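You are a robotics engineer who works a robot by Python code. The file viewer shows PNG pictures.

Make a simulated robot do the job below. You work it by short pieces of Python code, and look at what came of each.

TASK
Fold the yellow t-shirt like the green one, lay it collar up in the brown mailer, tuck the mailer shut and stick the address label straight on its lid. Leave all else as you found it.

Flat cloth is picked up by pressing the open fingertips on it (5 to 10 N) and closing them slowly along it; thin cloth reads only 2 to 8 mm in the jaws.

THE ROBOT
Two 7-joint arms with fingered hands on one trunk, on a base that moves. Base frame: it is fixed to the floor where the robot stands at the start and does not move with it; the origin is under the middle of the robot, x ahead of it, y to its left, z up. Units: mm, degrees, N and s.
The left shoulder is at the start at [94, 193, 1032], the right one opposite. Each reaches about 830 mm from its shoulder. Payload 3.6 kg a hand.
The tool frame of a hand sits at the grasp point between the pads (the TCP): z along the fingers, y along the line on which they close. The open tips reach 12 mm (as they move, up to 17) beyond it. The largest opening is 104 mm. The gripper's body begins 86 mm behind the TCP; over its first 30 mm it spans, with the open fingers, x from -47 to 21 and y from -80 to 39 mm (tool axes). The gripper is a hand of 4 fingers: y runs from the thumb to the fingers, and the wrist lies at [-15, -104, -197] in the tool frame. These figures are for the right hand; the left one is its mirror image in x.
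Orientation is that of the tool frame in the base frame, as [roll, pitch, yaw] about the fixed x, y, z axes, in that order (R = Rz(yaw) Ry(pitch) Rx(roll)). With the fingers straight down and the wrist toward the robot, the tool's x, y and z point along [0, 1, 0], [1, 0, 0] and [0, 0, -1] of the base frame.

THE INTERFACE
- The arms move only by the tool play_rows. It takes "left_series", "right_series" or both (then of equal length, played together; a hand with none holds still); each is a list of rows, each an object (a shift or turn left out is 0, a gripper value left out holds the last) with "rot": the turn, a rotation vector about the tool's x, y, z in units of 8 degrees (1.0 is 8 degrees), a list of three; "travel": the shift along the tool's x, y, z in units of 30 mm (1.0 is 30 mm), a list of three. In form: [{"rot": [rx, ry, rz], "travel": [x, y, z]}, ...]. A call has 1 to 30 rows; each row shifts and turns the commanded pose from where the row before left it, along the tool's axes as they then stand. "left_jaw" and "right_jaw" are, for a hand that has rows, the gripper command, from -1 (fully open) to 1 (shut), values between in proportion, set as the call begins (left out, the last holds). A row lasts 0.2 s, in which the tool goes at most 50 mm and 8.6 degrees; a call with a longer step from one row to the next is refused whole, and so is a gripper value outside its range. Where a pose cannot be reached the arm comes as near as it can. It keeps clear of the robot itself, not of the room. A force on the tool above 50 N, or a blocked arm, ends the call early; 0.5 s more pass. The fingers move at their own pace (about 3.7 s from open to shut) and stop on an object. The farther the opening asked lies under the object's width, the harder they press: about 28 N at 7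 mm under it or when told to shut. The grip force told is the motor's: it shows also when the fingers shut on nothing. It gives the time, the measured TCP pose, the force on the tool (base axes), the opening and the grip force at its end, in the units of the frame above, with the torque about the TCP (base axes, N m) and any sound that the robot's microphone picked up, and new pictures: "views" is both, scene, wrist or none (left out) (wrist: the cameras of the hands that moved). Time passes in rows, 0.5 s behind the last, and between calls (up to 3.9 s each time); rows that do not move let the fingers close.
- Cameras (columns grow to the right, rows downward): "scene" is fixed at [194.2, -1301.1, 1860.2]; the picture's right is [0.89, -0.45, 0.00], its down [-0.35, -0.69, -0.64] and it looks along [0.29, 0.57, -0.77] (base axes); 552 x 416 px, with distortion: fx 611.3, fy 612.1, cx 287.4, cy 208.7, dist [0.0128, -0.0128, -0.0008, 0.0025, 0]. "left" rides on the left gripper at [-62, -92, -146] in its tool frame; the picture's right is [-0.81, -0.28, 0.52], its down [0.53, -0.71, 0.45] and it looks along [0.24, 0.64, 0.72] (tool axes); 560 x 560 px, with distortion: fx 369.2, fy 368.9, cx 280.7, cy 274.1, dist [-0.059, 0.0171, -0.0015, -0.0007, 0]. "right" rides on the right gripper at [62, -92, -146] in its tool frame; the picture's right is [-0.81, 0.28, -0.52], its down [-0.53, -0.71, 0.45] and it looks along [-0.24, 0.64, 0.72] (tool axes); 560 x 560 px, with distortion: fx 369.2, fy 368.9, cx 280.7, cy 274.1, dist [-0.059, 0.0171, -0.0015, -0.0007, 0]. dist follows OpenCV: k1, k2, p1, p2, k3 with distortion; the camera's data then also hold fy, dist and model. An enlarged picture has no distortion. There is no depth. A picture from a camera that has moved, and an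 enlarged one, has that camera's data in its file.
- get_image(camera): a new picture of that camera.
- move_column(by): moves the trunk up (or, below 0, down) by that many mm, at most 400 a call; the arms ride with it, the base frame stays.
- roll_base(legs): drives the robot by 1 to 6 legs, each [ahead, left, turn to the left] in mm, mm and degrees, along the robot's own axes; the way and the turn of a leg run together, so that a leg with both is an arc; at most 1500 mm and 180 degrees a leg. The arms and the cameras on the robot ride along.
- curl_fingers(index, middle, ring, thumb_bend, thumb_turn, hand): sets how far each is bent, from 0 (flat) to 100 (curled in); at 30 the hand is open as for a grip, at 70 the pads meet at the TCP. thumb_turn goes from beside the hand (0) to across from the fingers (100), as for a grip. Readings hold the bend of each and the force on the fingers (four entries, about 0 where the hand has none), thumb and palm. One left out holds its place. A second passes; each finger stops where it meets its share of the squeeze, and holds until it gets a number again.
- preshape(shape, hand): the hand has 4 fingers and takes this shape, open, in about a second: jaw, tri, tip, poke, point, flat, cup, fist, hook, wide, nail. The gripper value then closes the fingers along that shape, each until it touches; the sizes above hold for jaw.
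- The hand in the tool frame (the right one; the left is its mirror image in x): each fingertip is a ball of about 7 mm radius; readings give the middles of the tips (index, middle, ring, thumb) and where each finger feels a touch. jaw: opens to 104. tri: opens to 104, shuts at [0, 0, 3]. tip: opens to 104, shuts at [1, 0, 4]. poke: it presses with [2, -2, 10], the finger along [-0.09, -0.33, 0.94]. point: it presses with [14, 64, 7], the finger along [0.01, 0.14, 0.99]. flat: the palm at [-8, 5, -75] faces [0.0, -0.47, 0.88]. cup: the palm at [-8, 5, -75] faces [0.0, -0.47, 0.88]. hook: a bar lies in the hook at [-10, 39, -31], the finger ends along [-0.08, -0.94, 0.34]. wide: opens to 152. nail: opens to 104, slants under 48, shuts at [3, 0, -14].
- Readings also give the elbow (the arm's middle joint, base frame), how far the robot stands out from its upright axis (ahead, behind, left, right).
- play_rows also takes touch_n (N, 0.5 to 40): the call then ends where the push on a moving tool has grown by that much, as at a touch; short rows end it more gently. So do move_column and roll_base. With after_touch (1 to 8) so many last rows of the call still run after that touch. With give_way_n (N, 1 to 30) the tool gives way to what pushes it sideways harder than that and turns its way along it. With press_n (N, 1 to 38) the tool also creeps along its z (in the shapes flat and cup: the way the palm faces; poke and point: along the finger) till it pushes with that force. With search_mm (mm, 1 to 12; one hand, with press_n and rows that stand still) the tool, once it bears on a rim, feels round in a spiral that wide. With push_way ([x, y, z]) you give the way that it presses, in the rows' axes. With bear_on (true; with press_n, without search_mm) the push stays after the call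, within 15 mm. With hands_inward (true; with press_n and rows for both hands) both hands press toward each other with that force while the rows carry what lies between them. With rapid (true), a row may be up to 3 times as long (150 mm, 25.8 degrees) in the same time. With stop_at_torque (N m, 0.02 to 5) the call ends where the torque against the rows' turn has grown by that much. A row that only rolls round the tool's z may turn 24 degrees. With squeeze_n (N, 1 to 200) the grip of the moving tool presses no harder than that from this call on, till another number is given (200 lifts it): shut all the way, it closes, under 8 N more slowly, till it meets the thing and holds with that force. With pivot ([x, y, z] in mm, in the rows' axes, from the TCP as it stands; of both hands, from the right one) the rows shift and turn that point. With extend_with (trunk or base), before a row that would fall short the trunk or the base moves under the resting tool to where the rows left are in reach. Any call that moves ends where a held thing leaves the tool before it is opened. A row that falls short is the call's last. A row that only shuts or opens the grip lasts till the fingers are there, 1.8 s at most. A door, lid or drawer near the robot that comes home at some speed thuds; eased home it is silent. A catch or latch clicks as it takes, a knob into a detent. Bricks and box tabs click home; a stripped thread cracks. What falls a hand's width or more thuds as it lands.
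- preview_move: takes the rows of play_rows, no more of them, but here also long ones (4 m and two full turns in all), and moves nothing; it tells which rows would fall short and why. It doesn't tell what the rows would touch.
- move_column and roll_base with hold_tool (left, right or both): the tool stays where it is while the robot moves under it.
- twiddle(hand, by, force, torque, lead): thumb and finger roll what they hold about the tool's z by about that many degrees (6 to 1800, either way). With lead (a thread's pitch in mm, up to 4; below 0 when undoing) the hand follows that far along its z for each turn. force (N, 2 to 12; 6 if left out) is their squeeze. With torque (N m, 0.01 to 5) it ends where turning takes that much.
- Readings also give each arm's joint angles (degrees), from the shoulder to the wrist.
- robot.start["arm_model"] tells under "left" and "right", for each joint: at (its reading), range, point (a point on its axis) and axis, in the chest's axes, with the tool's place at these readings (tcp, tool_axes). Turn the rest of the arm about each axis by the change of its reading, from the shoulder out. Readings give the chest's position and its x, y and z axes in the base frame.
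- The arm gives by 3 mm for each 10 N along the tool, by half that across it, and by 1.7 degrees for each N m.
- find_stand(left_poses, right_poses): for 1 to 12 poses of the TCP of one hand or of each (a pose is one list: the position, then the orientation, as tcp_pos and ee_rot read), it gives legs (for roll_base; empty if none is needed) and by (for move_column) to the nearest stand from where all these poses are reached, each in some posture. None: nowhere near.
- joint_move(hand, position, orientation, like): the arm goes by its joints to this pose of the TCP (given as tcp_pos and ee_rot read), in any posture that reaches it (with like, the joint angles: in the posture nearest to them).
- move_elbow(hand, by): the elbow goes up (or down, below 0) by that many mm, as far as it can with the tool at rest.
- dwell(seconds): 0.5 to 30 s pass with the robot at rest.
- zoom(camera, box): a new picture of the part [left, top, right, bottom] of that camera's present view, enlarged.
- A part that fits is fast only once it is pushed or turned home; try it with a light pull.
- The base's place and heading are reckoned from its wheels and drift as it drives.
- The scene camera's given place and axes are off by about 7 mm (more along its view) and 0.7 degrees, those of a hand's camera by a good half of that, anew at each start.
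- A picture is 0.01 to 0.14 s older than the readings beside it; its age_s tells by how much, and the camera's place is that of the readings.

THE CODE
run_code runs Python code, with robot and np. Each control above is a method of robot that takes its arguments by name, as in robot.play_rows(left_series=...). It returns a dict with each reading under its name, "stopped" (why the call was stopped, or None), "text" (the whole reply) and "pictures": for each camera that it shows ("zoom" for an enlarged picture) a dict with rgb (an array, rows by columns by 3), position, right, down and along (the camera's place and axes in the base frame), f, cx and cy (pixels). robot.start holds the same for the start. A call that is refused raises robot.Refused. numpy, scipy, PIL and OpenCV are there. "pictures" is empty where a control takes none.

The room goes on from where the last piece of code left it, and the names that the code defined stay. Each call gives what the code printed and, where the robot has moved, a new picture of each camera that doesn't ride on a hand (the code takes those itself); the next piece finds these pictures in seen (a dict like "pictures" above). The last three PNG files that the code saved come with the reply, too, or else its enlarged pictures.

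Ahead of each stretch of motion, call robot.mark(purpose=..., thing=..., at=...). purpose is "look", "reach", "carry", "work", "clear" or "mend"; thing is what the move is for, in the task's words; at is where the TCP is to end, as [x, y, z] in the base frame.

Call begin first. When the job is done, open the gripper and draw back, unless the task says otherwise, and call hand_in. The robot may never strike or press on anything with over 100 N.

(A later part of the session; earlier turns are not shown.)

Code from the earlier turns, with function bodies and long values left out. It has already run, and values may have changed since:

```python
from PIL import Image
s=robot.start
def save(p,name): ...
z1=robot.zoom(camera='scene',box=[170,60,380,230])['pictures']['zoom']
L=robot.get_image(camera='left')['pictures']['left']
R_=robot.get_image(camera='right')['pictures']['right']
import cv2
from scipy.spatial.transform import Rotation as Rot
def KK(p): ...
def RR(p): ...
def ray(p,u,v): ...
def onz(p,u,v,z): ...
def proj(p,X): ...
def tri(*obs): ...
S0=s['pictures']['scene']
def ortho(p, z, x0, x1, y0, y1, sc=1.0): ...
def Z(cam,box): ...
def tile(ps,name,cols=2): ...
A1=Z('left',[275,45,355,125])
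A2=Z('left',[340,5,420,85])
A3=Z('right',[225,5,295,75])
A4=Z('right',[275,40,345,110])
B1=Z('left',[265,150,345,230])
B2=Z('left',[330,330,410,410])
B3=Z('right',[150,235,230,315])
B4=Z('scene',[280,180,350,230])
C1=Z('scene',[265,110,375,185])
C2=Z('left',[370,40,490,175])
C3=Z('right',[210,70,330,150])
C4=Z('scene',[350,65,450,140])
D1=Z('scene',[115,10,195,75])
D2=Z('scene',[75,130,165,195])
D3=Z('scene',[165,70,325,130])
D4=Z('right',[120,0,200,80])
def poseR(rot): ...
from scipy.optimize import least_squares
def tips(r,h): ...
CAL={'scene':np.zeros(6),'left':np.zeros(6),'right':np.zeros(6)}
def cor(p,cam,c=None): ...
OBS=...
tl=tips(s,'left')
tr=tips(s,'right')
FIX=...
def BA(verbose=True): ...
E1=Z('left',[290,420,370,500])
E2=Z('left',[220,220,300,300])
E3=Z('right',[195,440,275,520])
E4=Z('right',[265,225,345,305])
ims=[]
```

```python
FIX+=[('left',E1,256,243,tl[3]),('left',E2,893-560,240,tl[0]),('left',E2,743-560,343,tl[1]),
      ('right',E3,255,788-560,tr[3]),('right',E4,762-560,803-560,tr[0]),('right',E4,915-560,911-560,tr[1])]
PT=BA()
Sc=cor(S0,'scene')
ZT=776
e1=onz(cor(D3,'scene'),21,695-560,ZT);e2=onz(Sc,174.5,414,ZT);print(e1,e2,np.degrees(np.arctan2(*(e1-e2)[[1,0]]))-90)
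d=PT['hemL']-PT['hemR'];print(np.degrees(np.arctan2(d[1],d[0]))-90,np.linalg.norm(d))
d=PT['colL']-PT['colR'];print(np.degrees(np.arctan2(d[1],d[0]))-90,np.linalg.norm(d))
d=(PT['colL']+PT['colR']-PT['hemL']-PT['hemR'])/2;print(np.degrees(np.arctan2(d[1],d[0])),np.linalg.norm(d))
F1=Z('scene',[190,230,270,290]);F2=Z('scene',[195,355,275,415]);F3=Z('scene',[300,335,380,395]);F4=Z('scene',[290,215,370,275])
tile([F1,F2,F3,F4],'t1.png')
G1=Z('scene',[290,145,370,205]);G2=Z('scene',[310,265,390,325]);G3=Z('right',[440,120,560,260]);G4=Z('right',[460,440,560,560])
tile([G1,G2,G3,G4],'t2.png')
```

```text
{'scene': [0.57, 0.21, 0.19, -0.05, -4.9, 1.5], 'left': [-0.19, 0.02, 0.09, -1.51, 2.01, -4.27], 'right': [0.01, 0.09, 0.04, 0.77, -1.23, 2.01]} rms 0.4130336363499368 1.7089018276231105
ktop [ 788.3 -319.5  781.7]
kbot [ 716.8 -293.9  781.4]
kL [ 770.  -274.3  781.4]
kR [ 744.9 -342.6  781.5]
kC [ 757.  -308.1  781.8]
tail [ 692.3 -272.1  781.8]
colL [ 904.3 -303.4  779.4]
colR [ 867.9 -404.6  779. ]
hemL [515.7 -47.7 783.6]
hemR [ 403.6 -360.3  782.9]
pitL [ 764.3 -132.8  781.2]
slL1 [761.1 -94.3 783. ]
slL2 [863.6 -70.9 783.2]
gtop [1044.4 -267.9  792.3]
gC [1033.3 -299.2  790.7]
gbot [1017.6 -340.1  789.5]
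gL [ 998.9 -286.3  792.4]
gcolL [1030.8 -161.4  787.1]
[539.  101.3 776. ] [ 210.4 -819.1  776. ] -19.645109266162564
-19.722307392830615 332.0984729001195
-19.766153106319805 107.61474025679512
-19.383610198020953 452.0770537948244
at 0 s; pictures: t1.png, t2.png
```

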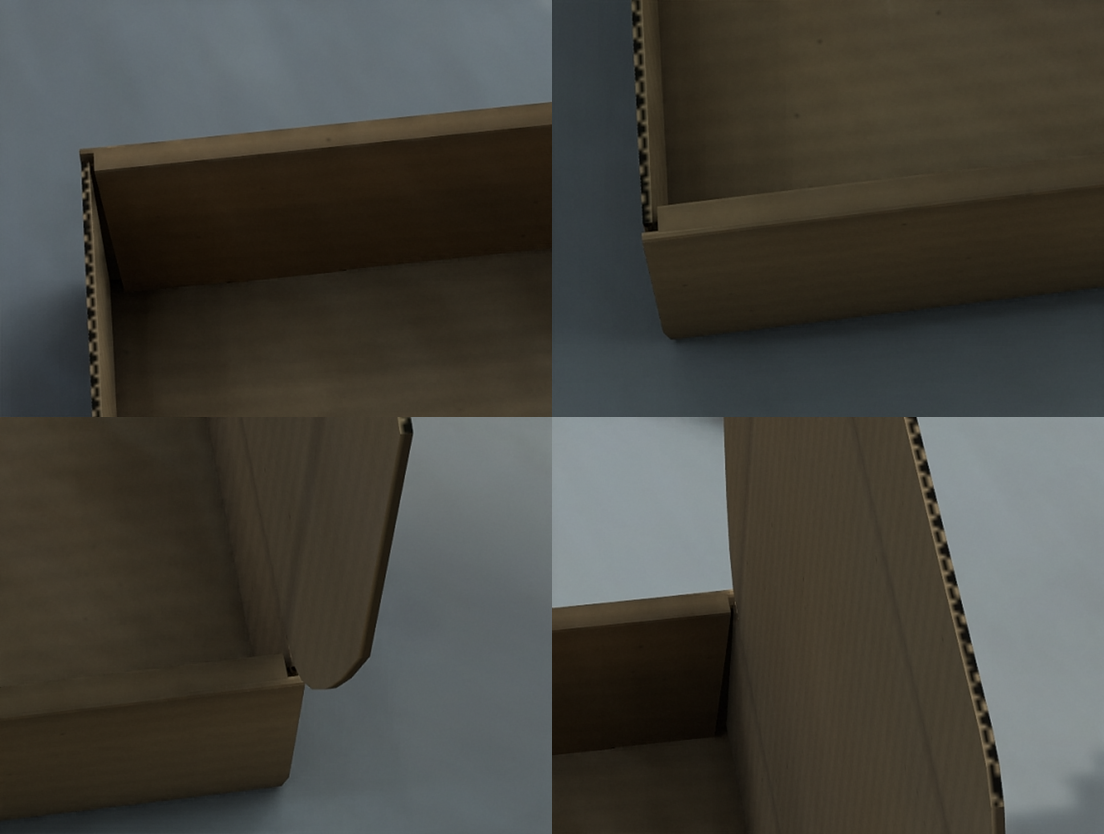

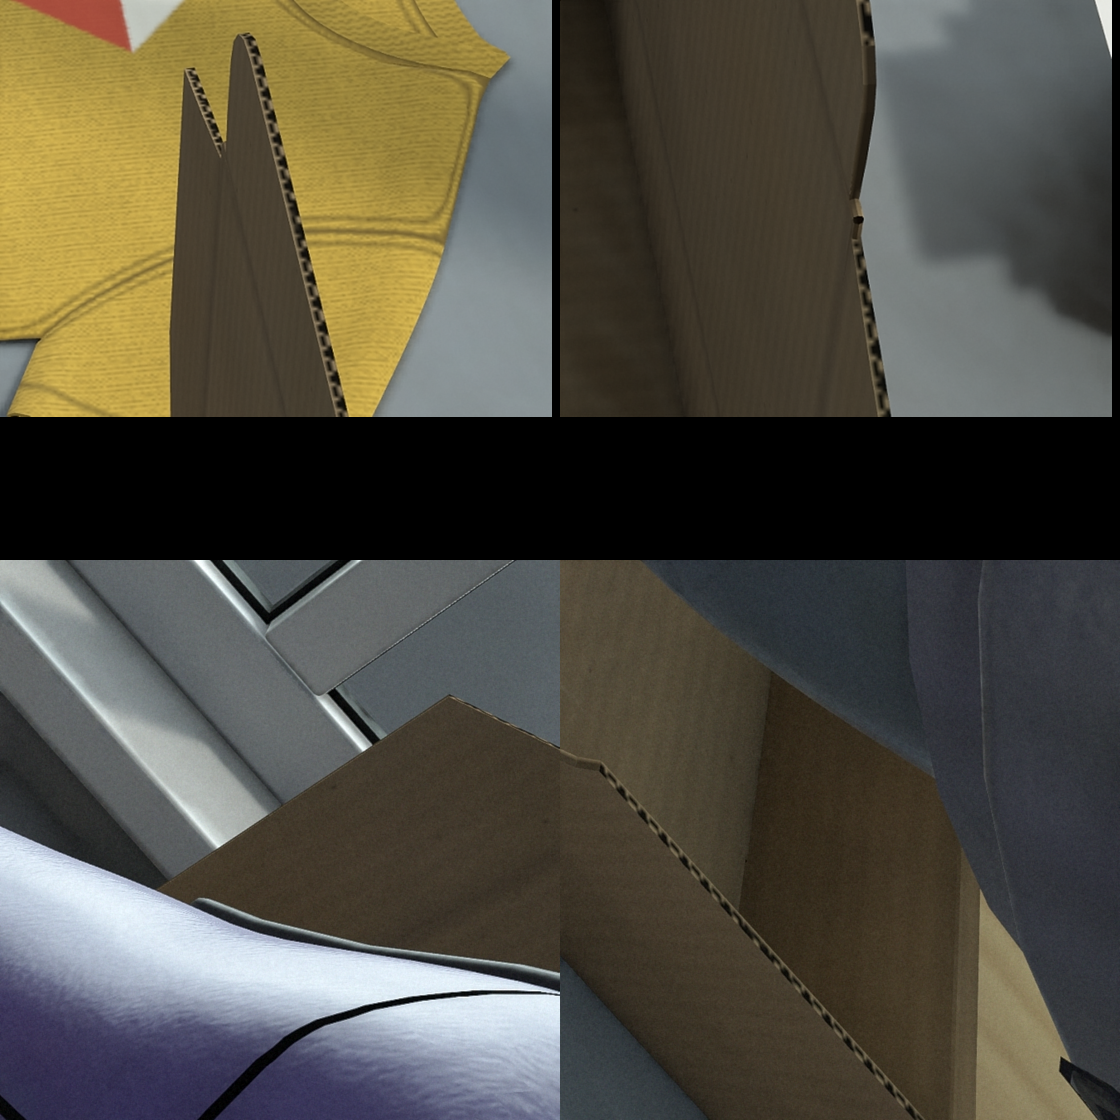

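```python
TH=-19.65
RT=Rot.from_euler('z',TH,degrees=True).as_matrix()  # table->base
def toT(P): return np.array(P,float)@RT
def toB(P): return np.array(P,float)@RT.T
for n,P in PT.items(): print(n,toT(P))
def sT(p,u,v,z,cam='scene'): return toT(onz(cor(p,cam),u,v,z))
print('table edge',toT(e1),toT(e2))
# box: bottom corners on the table
b1=sT(F2,672-552,338,ZT);b2=sT(F3,286,785-417,ZT);print('box bottom FR, BR',b1,b2)
for z in (835,840,845,850,855):
    print(z,'FRtop',sT(F2,642-552,235,z),'BRtop',sT(F3,303,679-417,z),'FLtop',sT(F1,80,150,z),'BLtop',sT(F4,733-552,591-417,z))
print('inner floor FL',sT(F1,122,291,779),'BL',sT(F4,716-552,738-417,779))
print('lid left flap top corner',[toT(x) for x in [tri((cor(G1,'scene'),187,68),(cor(G3,'right'),450,696-560))[0]]],tri((cor(G1,'scene'),187,68),(cor(G3,'right'),450,696-560))[1])
# green
for n,(u,v) in {'shL':(600,657),'shR':(950,636),'botL':(685,920),'botR':(1046,888),'colR':(855,619),'colL':(662,632)}.items(): print('green',n,sT(C4,u-560,v-560,787))
def orthoT(p,cam,z,u0,u1,v0,v1,sc=1.0,grid=50):
    p=cor(p,cam)
    us=np.arange(u1,u0,-1/sc);vs=np.arange(v1,v0,-1/sc)
    U,V=np.meshgrid(us,vs,indexing='ij')
    P=toB(np.stack([U.ravel(),V.ravel(),np.full(U.size,z)],1))
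    c=(P-p['position'])@RR(p).T
    x=c[:,0]/c[:,2];y=c[:,1]/c[:,2];r2=x*x+y*y
    d=p.get('dist');d=np.zeros(5) if d is None else d
    k=1+d[0]*r2+d[1]*r2*r2
    xd=x*k+2*d[2]*x*y+d[3]*(r2+2*x*x);yd=y*k+d[2]*(r2+2*y*y)+2*d[3]*x*y
    uu=(p['f']*xd+p['cx']).astype(np.float32);vv=(p.get('fy',p['f'])*yd+p['cy']).astype(np.float32)
    uu[(c[:,2]<=0)|(r2>2)]=-5
    im=cv2.remap(np.asarray(p['rgb']).astype(np.uint8),uu.reshape(U.shape),vv.reshape(U.shape),cv2.INTER_CUBIC)
    if grid:
        ov=im.copy()
        for g in np.arange(np.ceil(u0/grid)*grid,u1,grid):
            r=int(round((u1-g)*sc));cv2.line(ov,(0,r),(im.shape[1],r),(255,255,255),1)
        for g in np.arange(np.ceil(v0/grid)*grid,v1,grid):
            r=int(round((v1-g)*sc));cv2.line(ov,(r,0),(r,im.shape[0]),(255,255,255),1)
        im=cv2.addWeighted(ov,0.3,im,0.7,0)
        for g in np.arange(np.ceil(u0/grid)*grid,u1,grid): cv2.putText(im,str(int(g)),(2,int((u1-g)*sc)-2),0,0.4,(255,0,0),1)
        for g in np.arange(np.ceil(v0/grid)*grid,v1,grid): cv2.putText(im,str(int(g)),(int((v1-g)*sc)+2,12),0,0.4,(255,0,0),1)
    return im
H1=Z('scene',[165,55,455,260])
Image.fromarray(orthoT(H1,'scene',781,440,1240,-480,320,1.3)).save('o1.png')
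```

```text
ktop [849.8 -35.9 781.7]
kbot [773.9 -35.7 781.4]
kL [817.4   0.6 781.4]
kR [816.8 -72.1 781.5]
kC [816.5 -35.6 781.8]
tail [743.4 -23.4 781.8]
colL [953.6  18.4 779.4]
colR [953.4 -89.2 779. ]
hemL [501.7 128.5 783.6]
hemR [ 501.3 -203.6  782.9]
pitL [764.4 132.  781.2]
slL1 [748.5 167.2 783. ]
slL2 [837.2 223.6 783.2]
gtop [1073.6   98.9  792.3]
gC [1073.7   65.7  790.7]
gbot [1072.7   21.9  789.5]
gL [1037.1   66.2  792.4]
gcolL [1025.1  194.7  787.1]
table edge [473.5 276.7 776. ] [ 473.6 -700.6  776. ]
box bottom FR, BR [ 542.8 -690.3  776. ] [ 783.  -690.6  776. ]
835 FRtop [ 540.8 -687.4  835. ] BRtop [ 783.9 -688.   835. ] FLtop [ 540.9 -386.   835. ] BLtop [ 782.1 -386.7  835. ]
840 FRtop [ 541.2 -689.6  840. ] BRtop [ 783.1 -690.2  840. ] FLtop [ 541.3 -389.8  840. ] BLtop [ 781.3 -390.5  840. ]
845 FRtop [ 541.5 -691.9  845. ] BRtop [ 782.3 -692.5  845. ] FLtop [ 541.7 -393.5  845. ] BLtop [ 780.6 -394.2  845. ]
850 FRtop [ 541.9 -694.2  850. ] BRtop [ 781.5 -694.8  850. ] FLtop [ 542.1 -397.2  850. ] BLtop [ 779.8 -397.9  850. ]
855 FRtop [ 542.3 -696.5  855. ] BRtop [ 780.7 -697.1  855. ] FLtop [ 542.5 -401.   855. ] BLtop [ 779.  -401.7  855. ]
inner floor FL [ 547.4 -399.9  779. ] BL [ 776.5 -401.3  779. ]
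lid left flap top corner [array([ 781.4, -350.8, 1050.8])] [0.7 0.7]
green shL [989.8 179.  787. ]
green shR [1169.3  173.   787. ]
green botL [990.  -17.4 787. ]
green botR [1163.5  -17.4  787. ]
green colR [1124.9  192.7  787. ]
green colL [1025.1  194.8  787. ]
at 0 s; pictures: o1.png
```

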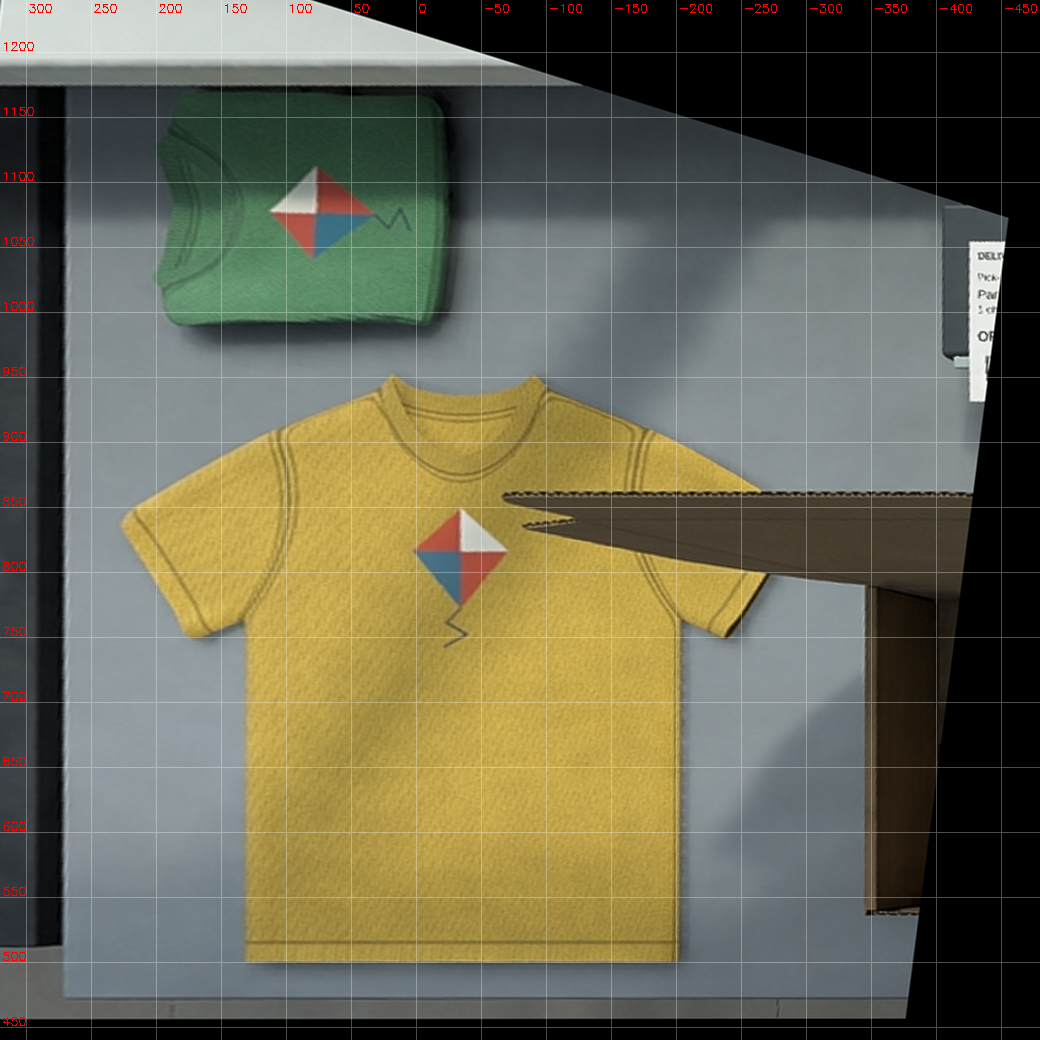

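```python
I1=Z('scene',[0,60,200,416]);I2=Z('left',[60,370,560,560])
tile([I1,I2],'t1.png')
AM=s['arm_model']
def fk(h,q,full=False):
    m=AM[h];R=np.eye(3);t=np.zeros(3);pts=[];axs=[]
    for i in range(7):
        a=np.array(m['axis'][i]);a=a/np.linalg.norm(a);p=np.array(m['point'][i])
        pts.append(R@p+t);axs.append(R@a)
        th=np.radians(q[i]-m['at'][i]);K=np.array([[0,-a[2],a[1]],[a[2],0,-a[0]],[-a[1],a[0],0]])
        Ri=np.eye(3)+np.sin(th)*K+(1-np.cos(th))*K@K
        t=R@(p-Ri@p)+t;R=R@Ri
    P=R@np.array(m['tcp'])+t;Rt=R@np.array(m['tool_axes']).T
    return (P,Rt,np.array(pts),np.array(axs)) if full else (P,Rt)
for h in ('left','right'):
    P,Rt,pts,axs=fk(h,AM[h]['at'],True);C=np.array(s['chest axes']).T
    print(h,C@P+s['chest position'],np.round(C@Rt,2).tolist());print(pts@C.T+s['chest position'])
def TR(yaw=0,tilt=0,side=0):
    # tool orientation in table frame: yaw 0 = tool y along +u; tilt>0 = fingers point forward (wrist low)
    R0=np.array([[0,1,0],[1,0,0],[0,0,-1.]]).T
    return Rot.from_euler('z',yaw,degrees=True).as_matrix()@Rot.from_euler('y',-tilt,degrees=True).as_matrix()@Rot.from_euler('x',side,degrees=True).as_matrix()@R0
def pose6(p,R): return list(map(float,toB(p)))+list(map(float,Rot.from_matrix(RT@R).as_euler('xyz',degrees=True)))
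r=robot.find_stand(left_poses=[pose6([915,49,790],TR(-90)),pose6([915,49,1140],TR(-90))],right_poses=[pose6([520,49,790],TR(90)),pose6([520,49,1140],TR(90))]);print(r['text'])
r=robot.find_stand(left_poses=[pose6([915,-121,790],TR(-90)),pose6([915,-121,1140],TR(-90))],right_poses=[pose6([520,-121,790],TR(90)),pose6([520,-121,1140],TR(90))]);print(r['text'])
import inspect
print([a for a in dir(robot) if not a.startswith('_')])
```

```text
left [ 460.   -92.4 1003.2] [[-0.0, 1.0, -0.0], [1.0, 0.0, -0.0], [-0.0, -0.0, -1.0]]
[[  94.1  124.6 1031.7]
 [  94.1  192.6 1031.7]
 [ 178.1  206.2 1070.6]
 [ 376.3  209.4 1166.9]
 [ 387.2  115.4 1186.5]
 [ 355.6  -77.4 1200.4]
 [ 388.7  -77.4 1156.5]]
right [ 279.6 -395.9  980. ] [[-0.0, 1.0, -0.0], [1.0, 0.0, -0.0], [-0.0, -0.0, -1.0]]
[[  94.1 -124.6 1031.7]
 [  94.1 -192.6 1031.7]
 [  62.5 -275.7 1002.4]
 [   3.  -482.7  955.9]
 [  60.7 -478.3 1033.3]
 [ 175.2 -410.9 1177.3]
 [ 208.3 -410.9 1133.3]]
legs: [[300.0, 150.0, 0.0], [0.0, 0.0, -90.0]]
by: 200.0
legs: [[225.0, -150.0, 0.0], [0.0, 0.0, -60.0]]
by: 200.0
['Refused', 'start']
at 0 s; pictures: scene, t1.png
```

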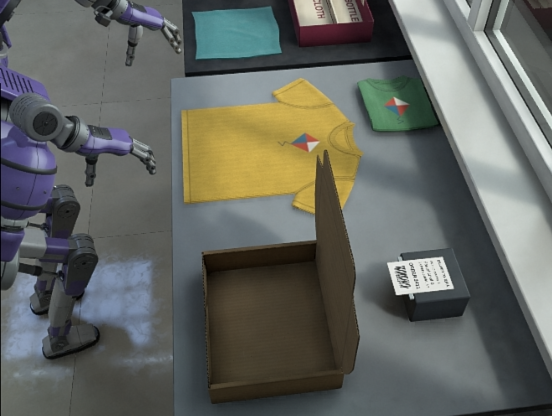

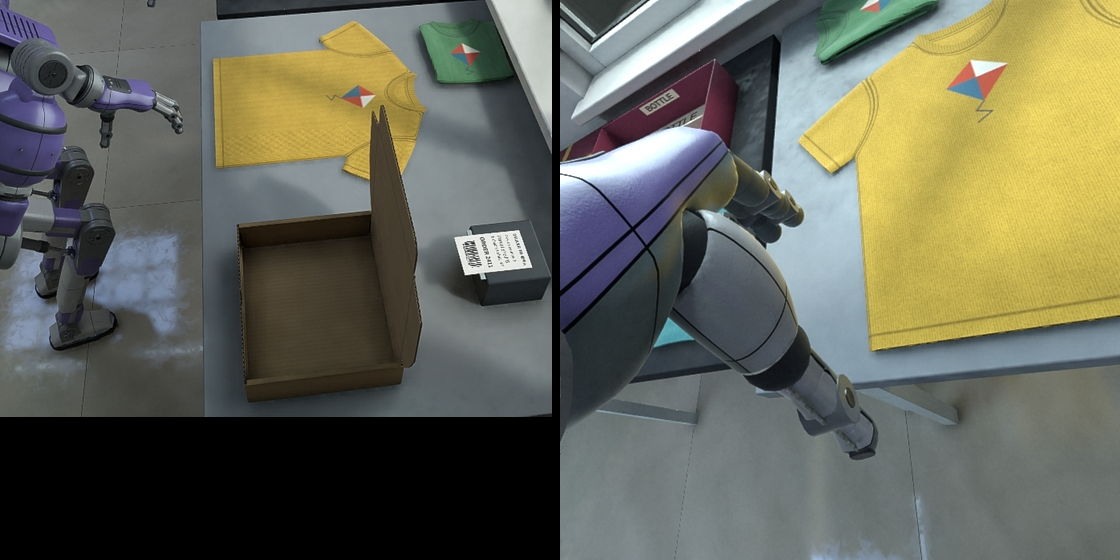

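```python
from scipy.spatial.transform import Slerp
LIM=np.array(AM['left']['range'])
def ik(h,P,R,q0,it=40):
    q=np.array(q0,float)
    for k in range(it):
        p,Rt,pts,axs=fk(h,q,True)
        e=np.concatenate([P-p,200*Rot.from_matrix(R@Rt.T).as_rotvec()])
        J=np.vstack([np.cross(axs,p-pts).T,200*axs.T])
        Ji=J.T@np.linalg.inv(J@J.T+30*np.eye(6))
        x=(q-LIM.mean(1))/((LIM[:,1]-LIM[:,0])/2)
        g=-0.25*x**5-0.01*x
        dq=Ji@e+(np.eye(7)-Ji@J)@g*(k<it-6)
        m=np.abs(dq).max()
        if m>0.3:dq*=0.3/m
        q=np.clip(q+np.degrees(dq),LIM[:,0]+1,LIM[:,1]-1)
    p,Rt,pts,axs=fk(h,q,True)
    return q,np.linalg.norm(P-p),np.degrees(np.linalg.norm(Rot.from_matrix(R@Rt.T).as_rotvec())),pts
def Rz(a): return Rot.from_euler('z',a,degrees=True).as_matrix()
def chest(bu,bv,hd,cx,cz,pitch):
    return np.array([bu,bv,0])+Rz(hd)@[cx,0,cz],Rz(hd)@Rot.from_euler('y',pitch,degrees=True).as_matrix()
def check(h,path,ch,q0,verbose=False):
    c,C=ch;q=q0;out=[]
    for p,R in path:
        q,e,a,pts=ik(h,C.T@(np.array(p,float)-c),C.T@R,q)
        mar=np.minimum(q-LIM[:,0],LIM[:,1]-q)
        out.append((e,a,mar.min()))
        if verbose: print(h,np.array(p),'err %.0f %.0f'%(e,a),q.round(),'elb',(C@pts[3]+c).round())
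    return np.array(out)
def pair(cu,cv,z,yaw,tilt,d=374):
    ax=Rz(yaw)@[0,1,0];c=np.array([cu,cv,z])
    return (c+ax*d/2,TR(yaw,tilt)),(c-ax*d/2,TR(yaw,tilt))
K=[pair(715,-120,790,-90,0),pair(715,-120,900,-85,15),pair(740,-90,1030,-55,40),pair(780,-50,1120,-20,55),pair(810,-20,1140,0,60),pair(680,-20,1070,0,60),pair(550,-20,930,0,45),pair(470,-20,797,0,35)]
qL=np.array(AM['left']['at']);qR=np.array(AM['right']['at'])
for (cx,cz,pi) in ((78,1043,36),(62,1163,24)):
  for bu,bv,hd in ((240,0,-20),(240,60,-30),(260,0,-30),(200,60,-40),(240,-40,-10)):
    ch=chest(bu,bv,hd,cx,cz,pi)
    a=check('left',[k[0] for k in K],ch,qL);b=check('right',[k[1] for k in K],ch,qR)
    print(cz,bu,bv,hd,'L',a[:,0].round(),a[:,2].round(),'R',b[:,0].round(),b[:,2].round())
```

```text
1043 240 0 -20 L [  0.   0.   0.   0.  30. 286. 274.  53.] [43. 42. 37.  8.  1.  1.  1.  1.] R [110.  97.  92.   0.   0.  81. 423. 277.] [1. 1. 1. 1. 6. 1. 1. 1.]
1043 240 60 -30 L [  0.   0.   0.   0.  62. 301. 218. 253.] [46. 45. 31.  3.  1.  1.  1.  1.] R [126. 110.  97.   0.   1.   2. 305. 202.] [1. 1. 1. 2. 1. 1. 1. 1.]
1043 260 0 -30 L [  0.   0.   0.   0.  79. 200. 148. 242.] [48. 46. 28.  2.  1.  1.  1.  1.] R [150. 133. 133.  63.  53.  50. 448. 289.] [1. 1. 1. 1. 1. 1. 1. 1.]
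1043 200 60 -40 L [  0.   0.   0.   0.  31. 235. 283. 262.] [46. 44. 37.  8.  1.  1.  1.  1.] R [213. 195. 187. 133. 185.  12.  76.  94.] [1. 1. 1. 1. 1. 1. 1. 1.]
1043 240 -40 -10 L [  0.   0.   0.   0.   0. 304. 250.  72.] [38. 38. 45. 15.  3.  1.  1.  1.] R [ 86.  84.  75.   0.   0. 139. 367. 218.] [ 1.  1.  1.  1. 12.  1.  1.  1.]
1163 240 0 -20 L [  0.   0.   0.   0.  65. 361. 134.   0.] [36. 49. 38.  5.  1.  1.  1.  3.] R [188. 142. 117.  15.   0.  39.  93. 177.] [1. 1. 1. 1. 4. 1. 1. 1.]
1163 240 60 -30 L [  0.   0.   0.  16. 111. 339. 111.   0.] [44. 54. 32.  1.  1.  1.  1. 10.] R [195. 141. 129.  10.  17.   0.  50.  71.] [1. 1. 1. 1. 1. 5. 1. 1.]
1163 260 0 -30 L [  0.   0.   0.  25. 150. 208.  47.   0.] [59. 56. 28.  1.  1.  1.  1. 13.] R [233. 180. 159.  84.  64.  15.  87. 171.] [1. 1. 1. 1. 1. 1. 1. 1.]
1163 200 60 -40 L [  0.   0.   0.   0.  72. 316. 126.   0.] [38. 52. 37.  4.  1.  1.  1.  8.] R [274. 225. 216. 144. 189.  39.   0.  61.] [1. 1. 1. 1. 1. 1. 4. 1.]
1163 240 -40 -10 L [  7.   0.   0.   0.  12. 288. 162.   0.] [18. 42. 47. 12.  1.  1.  1.  6.] R [163. 113. 100.  22.   0.  85. 134. 320.] [ 1.  1.  1.  1. 10.  1.  1.  1.]
at 0 s; pictures: none, as the robot has not moved
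```

```python
ZC={}
for h in ('left','right'):
    P,Rt,pts,axs=fk(h,np.zeros(7),True);print(h,P,np.round(Rt,2).tolist());print(pts,np.round(axs,2).tolist());ZC[h]=(P,Rt,pts,axs)
def axrot(a,th):
    a=a/np.linalg.norm(a);th=np.atleast_1d(th);K=np.array([[0,-a[2],a[1]],[a[2],0,-a[0]],[-a[1],a[0],0]])
    return np.eye(3)+np.sin(th)[:,None,None]*K+(1-np.cos(th))[:,None,None]*(K@K)
def dec3(R,a1,a2,a3):
    # R=rot(a1,t1)rot(a2,t2)rot(a3,t3), both branches; R (n,3,3)
    A=a1@a3;B=a1@np.cross(a2,a3);c=(R@a3)@a1
    ph=np.arctan2(B,A);d=np.arccos(np.clip(c/np.hypot(A,B),-1,1));out=[]
    for t2 in (ph+d,ph-d):
        R2=axrot(a2,t2);x=R2@a3;y=R@a3
        t1=np.arctan2(np.cross(x,y)@a1,(x*y).sum(1)-(x@a1)*(y@a1))
        R3=np.swapaxes(axrot(a1,t1)@R2,1,2)@R;y=R3@a2
        t3=np.arctan2(np.cross(a2,y)@a3,y@a2)
        out.append((np.degrees(np.stack([t1,t2,t3],1))+180)%360-180)
    return out
SW=np.radians(np.arange(0,360,4.))
def aik(h,P,R):
    P0,R0,pts,axs=ZC[h];S=pts[1];E=pts[3];W0=pts[5]
    Rw=R@R0.T;W=P+Rw@(W0-P0);d=np.linalg.norm(W-S)
    g=np.radians(np.linspace(12,144,133));Wg=axrot(axs[3],g)@(W0-E)+E;dg=np.linalg.norm(Wg-S,axis=1)
    if d>dg.max() or d<dg.min(): return None
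    t4=np.interp(d,dg[::-1],g[::-1]);R4=axrot(axs[3],t4)[0];w=R4@(W0-E)+E-S
    n=(W-S)/d;w=w/np.linalg.norm(w);ax=np.cross(w,n);Ra=axrot(ax,np.arctan2(np.linalg.norm(ax),w@n))[0]
    Rs=axrot(n,SW)@Ra;Rr=np.swapaxes(Rs@R4,1,2)@Rw;el=Rs@(E-S)+S
    Q=[np.hstack([a,np.full((len(SW),1),np.degrees(t4)),b]) for a in dec3(Rs,*axs[:3]) for b in dec3(Rr,*axs[4:])]
    Q=np.vstack(Q);el=np.vstack([el]*4);mar=np.minimum(Q-LIM[:,0],LIM[:,1]-Q).min(1)
    return Q,el,mar,W
def best(h,p,R,ch,br=None):
    c,C=ch;o=aik(h,C.T@(np.array(p,float)-c),C.T@R)
    if o is None: return -99,None,None
    Q,el,mar,W=o;e=el@C.T+c;sg=1 if h=='left' else -1
    m=mar.copy();m[(e[:,2]<850)&(e[:,0]>420)]=-50
    m[(sg*el[:,1]<170)&(el[:,0]<170)]=-50
    if br is not None: m[np.sign(Q[:,5])!=br]=-60
    i=m.argmax();return m[i],Q[i],e[i]
for h in ('left','right'):
    Q,el,mar,W=aik(h,np.array(AM[h]['tcp']),np.array(AM[h]['tool_axes']).T);i=np.abs(Q-AM[h]['at']).sum(1).argmin();print(Q[i],fk(h,Q[i])[0])
for (cx,cz,pi) in ((78,1043,36),(62,1163,24)):
  for bu,bv,hd in ((240,0,-20),(240,60,-30),(260,0,-30),(200,60,-40),(240,-40,-10)):
    ch=chest(bu,bv,hd,cx,cz,pi)
    for br in (-1,1):
        print(cz,bu,bv,hd,br,'L',[int(best('left',*k[0],ch,br)[0]) for k in K],'R',[int(best('right',*k[1],ch,br)[0]) for k in K])
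```

```text
left [ -15.3  177.7 -820.4] [[-0.0, 0.8, -0.6], [1.0, -0.0, -0.0], [-0.0, -0.6, -0.8]]
[[  20.   124.6    0. ]
 [  20.   192.6    0. ]
 [  20.   192.6  -93.6]
 [  49.1  192.6 -312. ]
 [  20.   192.6 -404.1]
 [  20.   192.6 -600. ]
 [  20.   192.6 -655. ]] [[0.0, -1.0, 0.0], [1.0, 0.0, 0.0], [-0.0, 0.0, 1.0], [0.0, -1.0, 0.0], [-0.0, 0.0, 1.0], [0.0, -1.0, 0.0], [-0.0, 0.0, 1.0]]
right [ -15.5 -177.5 -820.5] [[-0.0, 0.8, -0.6], [1.0, 0.0, 0.0], [0.0, -0.6, -0.8]]
[[  20.  -124.6    0. ]
 [  20.  -192.6    0. ]
 [  20.  -192.6  -93.6]
 [  49.1 -192.6 -312. ]
 [  19.9 -192.6 -404.2]
 [  19.8 -192.5 -600.1]
 [  19.8 -192.5 -655.1]] [[0.0, -1.0, 0.0], [-1.0, 0.0, 0.0], [-0.0, 0.0, -1.0], [0.0, -1.0, -0.0], [-0.0, 0.0, -1.0], [0.0, -1.0, -0.0], [-0.0, 0.0, -1.0]]
[151.8   8.4 -82.8 105.   80.4 -98.2  95.2] [331.9 -92.5 193.7]
[ -14.4   62.2  104.4  137.1  101.5 -101.9   20.4] [ 200.1 -395.8   68. ]
1043 240 0 -20 -1 L [51, 52, 36, 8, -99, -99, -99, -99] R [8, -7, -7, 6, 22, -99, -99, -99]
1043 240 0 -20 1 L [43, 39, 33, 8, -99, -99, -99, -99] R [17, -7, -7, 6, -1, -99, -99, -99]
1043 240 60 -30 -1 L [53, 54, 30, 2, -99, -99, -99, -99] R [-3, -7, -3, 12, 32, 0, -99, -99]
1043 240 60 -30 1 L [38, 34, 30, 2, -99, -99, -99, -99] R [17, -6, -3, 9, 1, 0, -99, -99]
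1043 260 0 -30 -1 L [54, 53, 27, 2, -99, -99, -99, -99] R [5, -8, -14, 9, 26, -99, -99, -99]
1043 260 0 -30 1 L [36, 33, 27, 2, -99, -99, -99, -99] R [10, -8, -14, 9, -2, -99, -99, -99]
1043 200 60 -40 -1 L [53, 52, 36, 8, -99, -99, -99, -99] R [4, -7, -3, 29, 36, 17, -99, -99]
1043 200 60 -40 1 L [43, 37, 34, 8, -99, -99, -99, -99] R [11, -7, -3, 7, 0, -1, -99, -99]
1043 240 -40 -10 -1 L [40, 48, 44, 14, 2, -99, -99, -99] R [15, -4, -11, 1, 14, -99, -99, -99]
1043 240 -40 -10 1 L [40, 43, 30, 14, 2, -99, -99, -99] R [16, -4, -11, 1, 0, -99, -99, -99]
1163 240 0 -20 -1 L [36, 57, 38, 5, -99, -99, -99, 8] R [7, 5, 6, 3, 20, -99, -99, 3]
1163 240 0 -20 1 L [36, 53, 38, 5, -99, -99, -99, 8] R [16, 9, 6, 3, -6, -99, -99, 3]
1163 240 60 -30 -1 L [44, 61, 31, -99, -99, -99, -99, 10] R [-1, -4, 5, 10, 31, 5, -99, 6]
1163 240 60 -30 1 L [44, 48, 31, -99, -99, -99, -99, 10] R [18, 10, 5, 1, 0, 5, -99, 6]
1163 260 0 -30 -1 L [61, 59, 28, -99, -99, -99, -99, 13] R [3, 2, 7, 6, 24, -99, -99, 3]
1163 260 0 -30 1 L [48, 48, 28, -99, -99, -99, -99, 13] R [10, 3, 7, 6, -6, -99, -99, 3]
1163 200 60 -40 -1 L [38, 57, 37, 4, -99, -99, -99, 8] R [6, 4, 9, 27, 37, 21, 5, 12]
1163 200 60 -40 1 L [38, 53, 37, 4, -99, -99, -99, 8] R [11, 4, 9, 2, 1, 11, 5, 12]
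1163 240 -40 -10 -1 L [-99, 47, 46, 12, -99, -99, -99, 6] R [15, 10, 6, -99, 12, -99, -99, 3]
1163 240 -40 -10 1 L [-99, 49, 46, 12, -99, -99, -99, 6] R [17, 10, 6, -99, -6, -99, -99, 3]
at 0 s; pictures: none, as the robot has not moved
```

```python
print('leg foot',sT(L,412,444,0,'left'),'black leg',sT(L,176,444,0,'left'),'legR',sT(R_,800-560,545,0,'right'))
def ony(p,u,v,y):
    o,r=ray(p,u,v);return o+r*(y-o[1])/r[1]
print('toe',onz(Sc,100,337,10),'heel',onz(Sc,43,352,10),'knee',ony(Sc,98,255,-150),'belly',ony(Sc,62,170,-60),ony(Sc,50,205,-60),ony(Sc,25,235,-60))
res=[]
for (cx,cz,pi) in ((78,1043,36),(62,1163,24)):
 for hd in (-20,-30,-40,-50,-60):
  for bu in (160,200,240):
   for bv in (0,60,120,180,240):
    ch=chest(bu,bv,hd,cx,cz,pi)
    KK_=[pair(715,-120,790,-90,0),pair(715,-120,900,-90,15),pair(715,-140,1030,-75,40),pair(730,-170,1140,-55,55)]
    mL=[best('left',*k[0],ch,-1)[0] for k in KK_];mR=[best('right',*k[1],ch,-1)[0] for k in KK_]
    res.append((min(mL+mR),cz,hd,bu,bv,np.round(mL),np.round(mR)))
res.sort(key=lambda x:-x[0])
for r in res[:25]:print(r)
```

```text
leg foot [522.  243.7   0. ] black leg [ 565.9 1171.6    0. ] legR [ 546.4 -748.9    0. ]
toe [  88.3 -118.4   10. ] heel [-95.5 -86.9  10. ] knee [ 181.  -150.   460.3] belly [175.4 -60.  724.6] [113.4 -60.  619. ] [ 22.5 -60.  541.3]
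(np.float64(14.888122027029567), 1163, -50, 240, 240, array([24., 54., 52., 29.]), array([24., 16., 15., 20.]))
(np.float64(11.774792592364363), 1163, -60, 240, 240, array([45., 64., 46., 24.]), array([21., 12., 15., 29.]))
(np.float64(9.616015253795936), 1163, -50, 200, 180, array([14., 49., 58., 33.]), array([19., 10., 11., 23.]))
(np.float64(9.49718756418352), 1163, -50, 240, 180, array([48., 62., 46., 24.]), array([17., 10.,  9., 15.]))
(np.float64(5.7094671503353425), 1163, -60, 240, 180, array([59., 63., 42., 19.]), array([14.,  6.,  8., 23.]))
(np.float64(5.003840938005482), 1043, -60, 240, 240, array([58., 59., 45., 27.]), array([21.,  5.,  6., 27.]))
(np.float64(4.480635645922419), 1043, -50, 200, 240, array([26., 46., 62., 41.]), array([24.,  5.,  4., 25.]))
(np.float64(4.304906179710912), 1163, -50, 240, 120, array([60., 60., 43., 20.]), array([11.,  4.,  5., 12.]))
(np.float64(3.8759762214172895), 1163, -40, 240, 180, array([27., 54., 53., 30.]), array([13.,  4., 11.,  7.]))
(np.float64(3.4578995651687023), 1043, -50, 240, 240, array([51., 55., 50., 32.]), array([23., 10.,  3., 23.]))
(np.float64(3.2711641477837077), 1163, -60, 200, 180, array([40., 58., 53., 29.]), array([11.,  3.,  7., 26.]))
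(np.float64(2.1875571447096434), 1163, -50, 200, 120, array([41., 57., 54., 29.]), array([12.,  2.,  4., 20.]))
(np.float64(1.2449862147137338), 1043, -40, 240, 240, array([31., 50., 58., 39.]), array([19.,  9.,  1., 16.]))
(np.float64(0.6842005315343442), 1163, -40, 200, 60, array([38., 53., 57., 32.]), array([ 6.,  2.,  1., 13.]))
(np.float64(0.6217499972928948), 1043, -60, 200, 240, array([45., 54., 56., 36.]), array([17.,  6.,  1., 29.]))
(np.float64(-0.03174305872747141), 1163, -30, 240, 0, array([54., 55., 50., 27.]), array([ 0.,  0., -0.,  1.]))
(np.float64(-0.31924500195751193), 1043, -40, 200, 180, array([28., 46., 63., 41.]), array([16.,  4., -0., 16.]))
(np.float64(-1.4188643444387026), 1163, -40, 240, 120, array([48., 60., 48., 25.]), array([ 6., -1.,  7.,  4.]))
(np.float64(-2.1222320091976457), 1163, -60, 240, 120, array([63., 60., 39., 17.]), array([ 8., -2.,  2., 18.]))
(np.float64(-2.214317260518442), 1043, -50, 200, 180, array([49., 54., 56., 36.]), array([19., -2., -2., 17.]))
(np.float64(-3.5020606432017303), 1163, -50, 240, 60, array([63., 57., 41., 19.]), array([ 7., -4.,  0., 11.]))
(np.float64(-3.6267951657188036), 1043, -50, 240, 180, array([57., 56., 45., 27.]), array([17., -4., -2., 14.]))
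(np.float64(-4.053567216830402), 1043, -40, 240, 180, array([53., 54., 51., 32.]), array([11.,  7., -4., 11.]))
(np.float64(-4.362608426700078), 1163, -60, 200, 120, array([52., 55., 50., 27.]), array([ 5., -4., -0., 18.]))
(np.float64(-4.8896424571945545), 1163, -40, 240, 60, array([59., 58., 45., 22.]), array([ 2., -5.,  2.,  4.]))
at 0 s; pictures: none, as the robot has not moved
```

```python
ch=chest(230,220,-50,62,1163,24)
for k in KK_:
    for h,kk in zip(('left','right'),k):
        for br in(-1,1):
            m,q,e=best(h,*kk,ch,br);print(h,kk[0],br,round(m),None if q is None else q.round(),None if e is None else e.round())
print('stand 2')
for (cx,cz,pi) in ((62,1163,24),(50,1243,16)):
 for bu in (40,80,120,160):
  ch=chest(bu,-20,0,cx,cz,pi)
  K2=[pair(795,-20,1140,0,55),pair(680,-20,1080,0,55),pair(550,-20,950,0,45),pair(460,-20,797,0,35)]
  print(cz,bu,'lay',[int(best('left',*k[0],ch,-1)[0]) for k in K2],'op2',[int(best('left',p,R,ch,-1)[0]) for p,R in (([780,70,790],TR()),([630,70,950],TR(0,20)),([480,70,800],TR(0,40)))],
   'op3',[int(best('left',p,R,ch,-1)[0]) for p,R in (([610,170,790],TR(-60)),([610,-40,1000],TR(-60)),([610,-240,810],TR(-60,-20)))],[int(best('right',p,R,ch,-1)[0]) for p,R in (([480,170,790],TR(80)),([480,-40,1000],TR(80,20)),([480,-240,810],TR(80,30)))])
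```

```text
left [ 902. -120.  790.] -1 27 [ 82.  21. -11.  29.  52. -67. -60.] [ 681.  148. 1026.]
left [ 902. -120.  790.] 1 27 [  82.   21.  -11.   29. -128.   67.  120.] [ 681.  148. 1026.]
right [ 528. -120.  790.] -1 23 [ 114.    2. -122.  104.   61.  -91.  149.] [ 345. -197. 1138.]
right [ 528. -120.  790.] 1 24 [ 114.    2. -122.  104. -119.   91.  -31.] [ 345. -197. 1138.]
left [ 902. -120.  900.] -1 55 [ 81.  42. -37.  57.  89. -59. -47.] [ 717.  240. 1039.]
left [ 902. -120.  900.] 1 49 [106.  50. -95.  57. -45.  39. 123.] [ 739.  253. 1123.]
right [ 528. -120.  900.] -1 15 [ 132.   -7. -122.  111.   73. -100.  156.] [ 372. -153. 1235.]
right [ 528. -120.  900.] 1 15 [ 132.   -7. -122.  111. -107.  100.  -24.] [ 372. -153. 1235.]
left [ 895.6  -91.6 1030. ] -1 53 [ 58.  32.   9.  91.  65. -61. -29.] [668. 261. 953.]
left [ 895.6  -91.6 1030. ] 1 41 [ 117.   71. -101.   91.  -41.    7.  131.] [ 730.  369. 1156.]
right [ 534.4 -188.4 1030. ] -1 14 [ 153.   -5. -129.  124.   61. -101.  151.] [ 335. -125. 1335.]
right [ 534.4 -188.4 1030. ] 1 14 [ 153.   -5. -129.  124. -119.  101.  -29.] [ 335. -125. 1335.]
left [ 883.2  -62.7 1140. ] -1 29 [-28. 103.  49. 115.  -9. -31. 106.] [ 712.  410. 1197.]
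left [ 883.2  -62.7 1140. ] 1 16 [  0. 130.   2. 115. 148.  43. -24.] [ 681.  352. 1327.]
right [ 576.8 -277.3 1140. ] -1 20 [ 149.   24. -125.  124.   18.  -91.  122.] [ 217. -224. 1312.]
right [ 576.8 -277.3 1140. ] 1 14 [  61.   -2.  -29.  124.  150.   76. -156.] [ 287. -106.  920.]
stand 2
1163 40 lay [50, 21, 3, 10] op2 [32, 25, 17] op3 [61, 51, -99] [28, 22, 43]
1163 80 lay [39, 12, -99, 7] op2 [42, 17, 13] op3 [50, 43, -4] [29, 13, 44]
1163 120 lay [29, 4, -99, 4] op2 [49, 8, 11] op3 [40, 33, 4] [30, 5, 37]
1163 160 lay [19, -99, -99, 3] op2 [53, 1, 9] op3 [31, 24, 8] [30, -99, 31]
1243 40 lay [55, 29, 16, 28] op2 [-99, 33, 35] op3 [64, 50, -99] [24, 27, 43]
1243 80 lay [43, 20, 10, 25] op2 [31, 24, 32] op3 [64, 46, -99] [27, 18, 44]
1243 120 lay [33, 12, 5, 22] op2 [41, 16, 29] op3 [54, 36, -6] [29, 10, 45]
1243 160 lay [24, 4, 0, 21] op2 [47, 9, 27] op3 [44, 26, 4] [30, 2, 45]
at 0 s; pictures: none, as the robot has not moved
```

```python
ODO={'id':0,0:np.zeros(3)}   # reported base frame -> true frame: dx,dy,dtheta (about table-frame origin)
def odo(i=None): 
    o=ODO[ODO['id'] if i is None else i];return Rz(o[2]),np.array([o[0],o[1],0])
def rep2T(P,i=None): R,t=odo(i);return (np.array(P,float)@R.T+t)@RT
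def T2rep(P): R,t=odo();return (toB(P)-t)@R
def Rrep2T(M): return RT.T@odo()[0]@M
def RT2rep(M): return odo()[0].T@RT@M
def cor(p,cam,c=None):
    c=CAL[cam] if c is None else c
    R0=RR(p).T;q=dict(p);R1=R0@Rot.from_rotvec(np.radians(c[:3])).as_matrix();pos=np.array(p['position'])+R0@c[3:]
    if cam!='scene':
        R,t=odo(p.get('odo',0));R1=R@R1;pos=R@pos+t
    q['right'],q['down'],q['along']=R1.T;q['position']=pos
    return q
def Z(cam,box):
    p=dict(robot.zoom(camera=cam,box=[int(b) for b in box])['pictures']['zoom']);p['odo']=ODO['id'];p['cam']=cam;return p
def G(cam):
    p=dict(robot.get_image(camera=cam)['pictures'][cam]);p['odo']=ODO['id'];p['cam']=cam;return p
cur=dict(s)
def pose(h): return rep2T(cur[h+'_tcp_pos']),Rrep2T(poseR(cur[h+'_ee_rot']))
def tipsT(h): p,R=pose(h);return np.array(cur[h+'_fingertips'])@R.T+p
def ytl(R):
    # yaw, tilt, side of TR
    a=Rot.from_matrix(R@TR().T).as_euler('ZYX',degrees=True);return np.array([a[0],-a[1],a[2]])
def baseT():
    x,y,a=cur['robot x, y, heading'];return rep2T([x,y,0])[:2],a+ODO[ODO['id']][2]-TH
def chestT(): return rep2T(cur['chest position']),Rrep2T(np.array(cur['chest axes']).T)
def up(r,hs=('left','right'),show=True):
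    cur.update({k:v for k,v in r.items() if k not in('pictures',)})
    if not show: return r
    print('t',r.get('time'),'stopped:',r['stopped'],{k:v for k,v in r.items() if 'sound' in k or 'heard' in k})
    known=set(s.keys())
    extra=[l for l in r['text'].split('\n') if l.split(':')[0] not in known]
    if extra: print('  *',extra)
    for h in hs:
        p,R=pose(h);print(' ',h,p,'ytl',ytl(R),'F',np.array(cur[h+'_force'])@odo()[0].T@RT,'open',cur[h+'_opening'],'grip',cur[h+'_gripper_force'],'ff',cur[h+'_finger forces'],'q',np.round(cur[h+'_joint angles']),'elb',rep2T(cur[h+'_elbow']).round())
    return r
def leg_to(u,v,hd):
    b,h=baseT();d=Rz(-h)[:2,:2]@(np.array([u,v])-b);th=np.radians(hd-h)
    if abs(th)>1e-3:
        V=np.array([[np.sin(th),-(1-np.cos(th))],[1-np.cos(th),np.sin(th)]])/th;d=np.linalg.solve(V,d)
    return [float(d[0]),float(d[1]),float(hd-h)]
def mark(purpose,thing,at): robot.mark(purpose=purpose,thing=thing,at=[float(x) for x in T2rep(at)])
mark('reach','yellow t-shirt',[902,-120,790])
up(robot.move_column(by=130));print(cur['chest position'],cur['chest axes'],cur['stands out'],cur['trunk travel left (down, up)'])
c=np.array(cur['chest position']);pi=np.degrees(np.arctan2(cur['chest axes'][2][0],cur['chest axes'][2][2]));print(pi)
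res=[]
for hd in (-45,-50,-55,-60):
  for bu in (220,240,260):
   for bv in (160,200,240):
    ch=chest(bu,bv,hd,c[0]+1.1,c[2],pi)
    mL=[best('left',*k[0],ch,-1)[0] for k in KK_];mR=[best('right',*k[1],ch,-1)[0] for k in KK_]
    res.append((round(min(mL+mR)),hd,bu,bv,np.round(mL),np.round(mR)))
res.sort(key=lambda x:-x[0])
for r in res[:12]:print(r)
```

```text
t 2.1 stopped: None {}
  left [ 464.2   68.2 1132.3] ytl [19.7 -0.  -0.1] F [-0.3  0.1  0.1] open 103.8 grip 0.1 ff [0.0, 0.0, 0.0, 0.0, 0.0, 0.0] q [ 127.    4.  -65.  101.   63. -115.   85.] elb [ 296.  303. 1211.]
  right [ 396.5 -279.  1108.7] ytl [19.6  0.1 -0. ] F [0.2 0.5 0.2] open 103.8 grip 0.0 ff [0.0, 0.0, 0.0, 0.0, 0.0, 0.0] q [   9.   66.   80.  135.   96. -113.   24.] elb [ 205. -447. 1061.]
[55.4, -0.1, 1165.3] [[0.8738, 0.0001, -0.4864], [0.0, 1.0, 0.0001], [0.4864, -0.0001, 0.8738]] [540.0, 260.0, 260.0, 550.0] [-389.0, 147.0]
29.102460938418222
(15, -50, 260, 240, array([35., 60., 49., 26.]), array([24., 15., 15., 17.]))
(14, -55, 260, 240, array([44., 65., 46., 23.]), array([25., 16., 14., 21.]))
(13, -55, 240, 240, array([32., 58., 51., 28.]), array([24., 15., 13., 26.]))
(13, -60, 240, 240, array([42., 63., 48., 25.]), array([21., 13., 15., 30.]))
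(13, -60, 260, 240, array([51., 66., 43., 21.]), array([22., 14., 13., 26.]))
(12, -45, 260, 240, array([13., 53., 53., 30.]), array([21., 12., 12., 13.]))
(11, -50, 220, 200, array([20., 52., 55., 31.]), array([22., 13., 11., 22.]))
(11, -50, 240, 200, array([38., 60., 50., 26.]), array([21., 13., 11., 17.]))
(11, -50, 260, 200, array([49., 65., 44., 22.]), array([18., 11., 13., 13.]))
(11, -55, 240, 200, array([47., 64., 47., 24.]), array([20., 11., 11., 21.]))
(11, -55, 260, 200, array([55., 66., 42., 20.]), array([21., 13., 11., 17.]))
(11, -60, 220, 240, array([27., 54., 53., 29.]), array([19., 11., 15., 34.]))
at 2 s; pictures: scene
```

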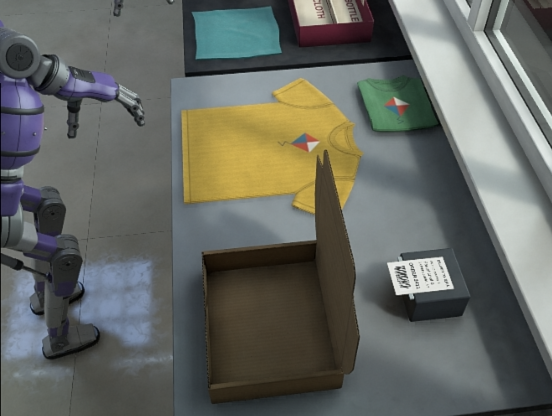

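```python
L1=G('left');R1=G('right');S1=G('scene')
R1z=[Z('right',[330,100,560,330]),Z('right',[330,330,560,560])]
L1z=[Z('left',[300,20,520,240])]
tile([L1,R1]+R1z,'t1.png')
leg=leg_to(245,225,-52);print(leg)
up(robot.roll_base(legs=[leg]));print(baseT(),cur['stands out'])
L2=G('left');R2=G('right');tile([L2,R2],'t2.png')
```

```text
[185.94725515441405, 303.7528023940813, -71.75]
t 5.7 stopped: None {}
  * ['cut short: leg 1']
  left [ 472.5 -176.6 1133.2] ytl [-49.5   0.   -0.1] F [0.2 0.1 0.2] open 103.8 grip 0.2 ff [0.0, 0.1, 0.1, 0.0, 0.0, 0.0] q [ 127.    4.  -65.  101.   63. -115.   85.] elb [ 633.   64. 1212.]
  right [ 124.7 -236.5 1109.7] ytl [-49.5   0.1   0. ] F [ 0.3 -0.3  0. ] open 103.8 grip 0.0 ff [0.1, 0.0, 0.0, 0.1, 0.0, 0.0] q [   9.   66.   80.  135.   96. -113.   24.] elb [-100. -118. 1061.]
(array([248.3, 233.1]), np.float64(-49.550000000000004)) [540.0, 260.0, 260.0, 550.0]
at 6 s; pictures: scene, t1.png, t2.png
```

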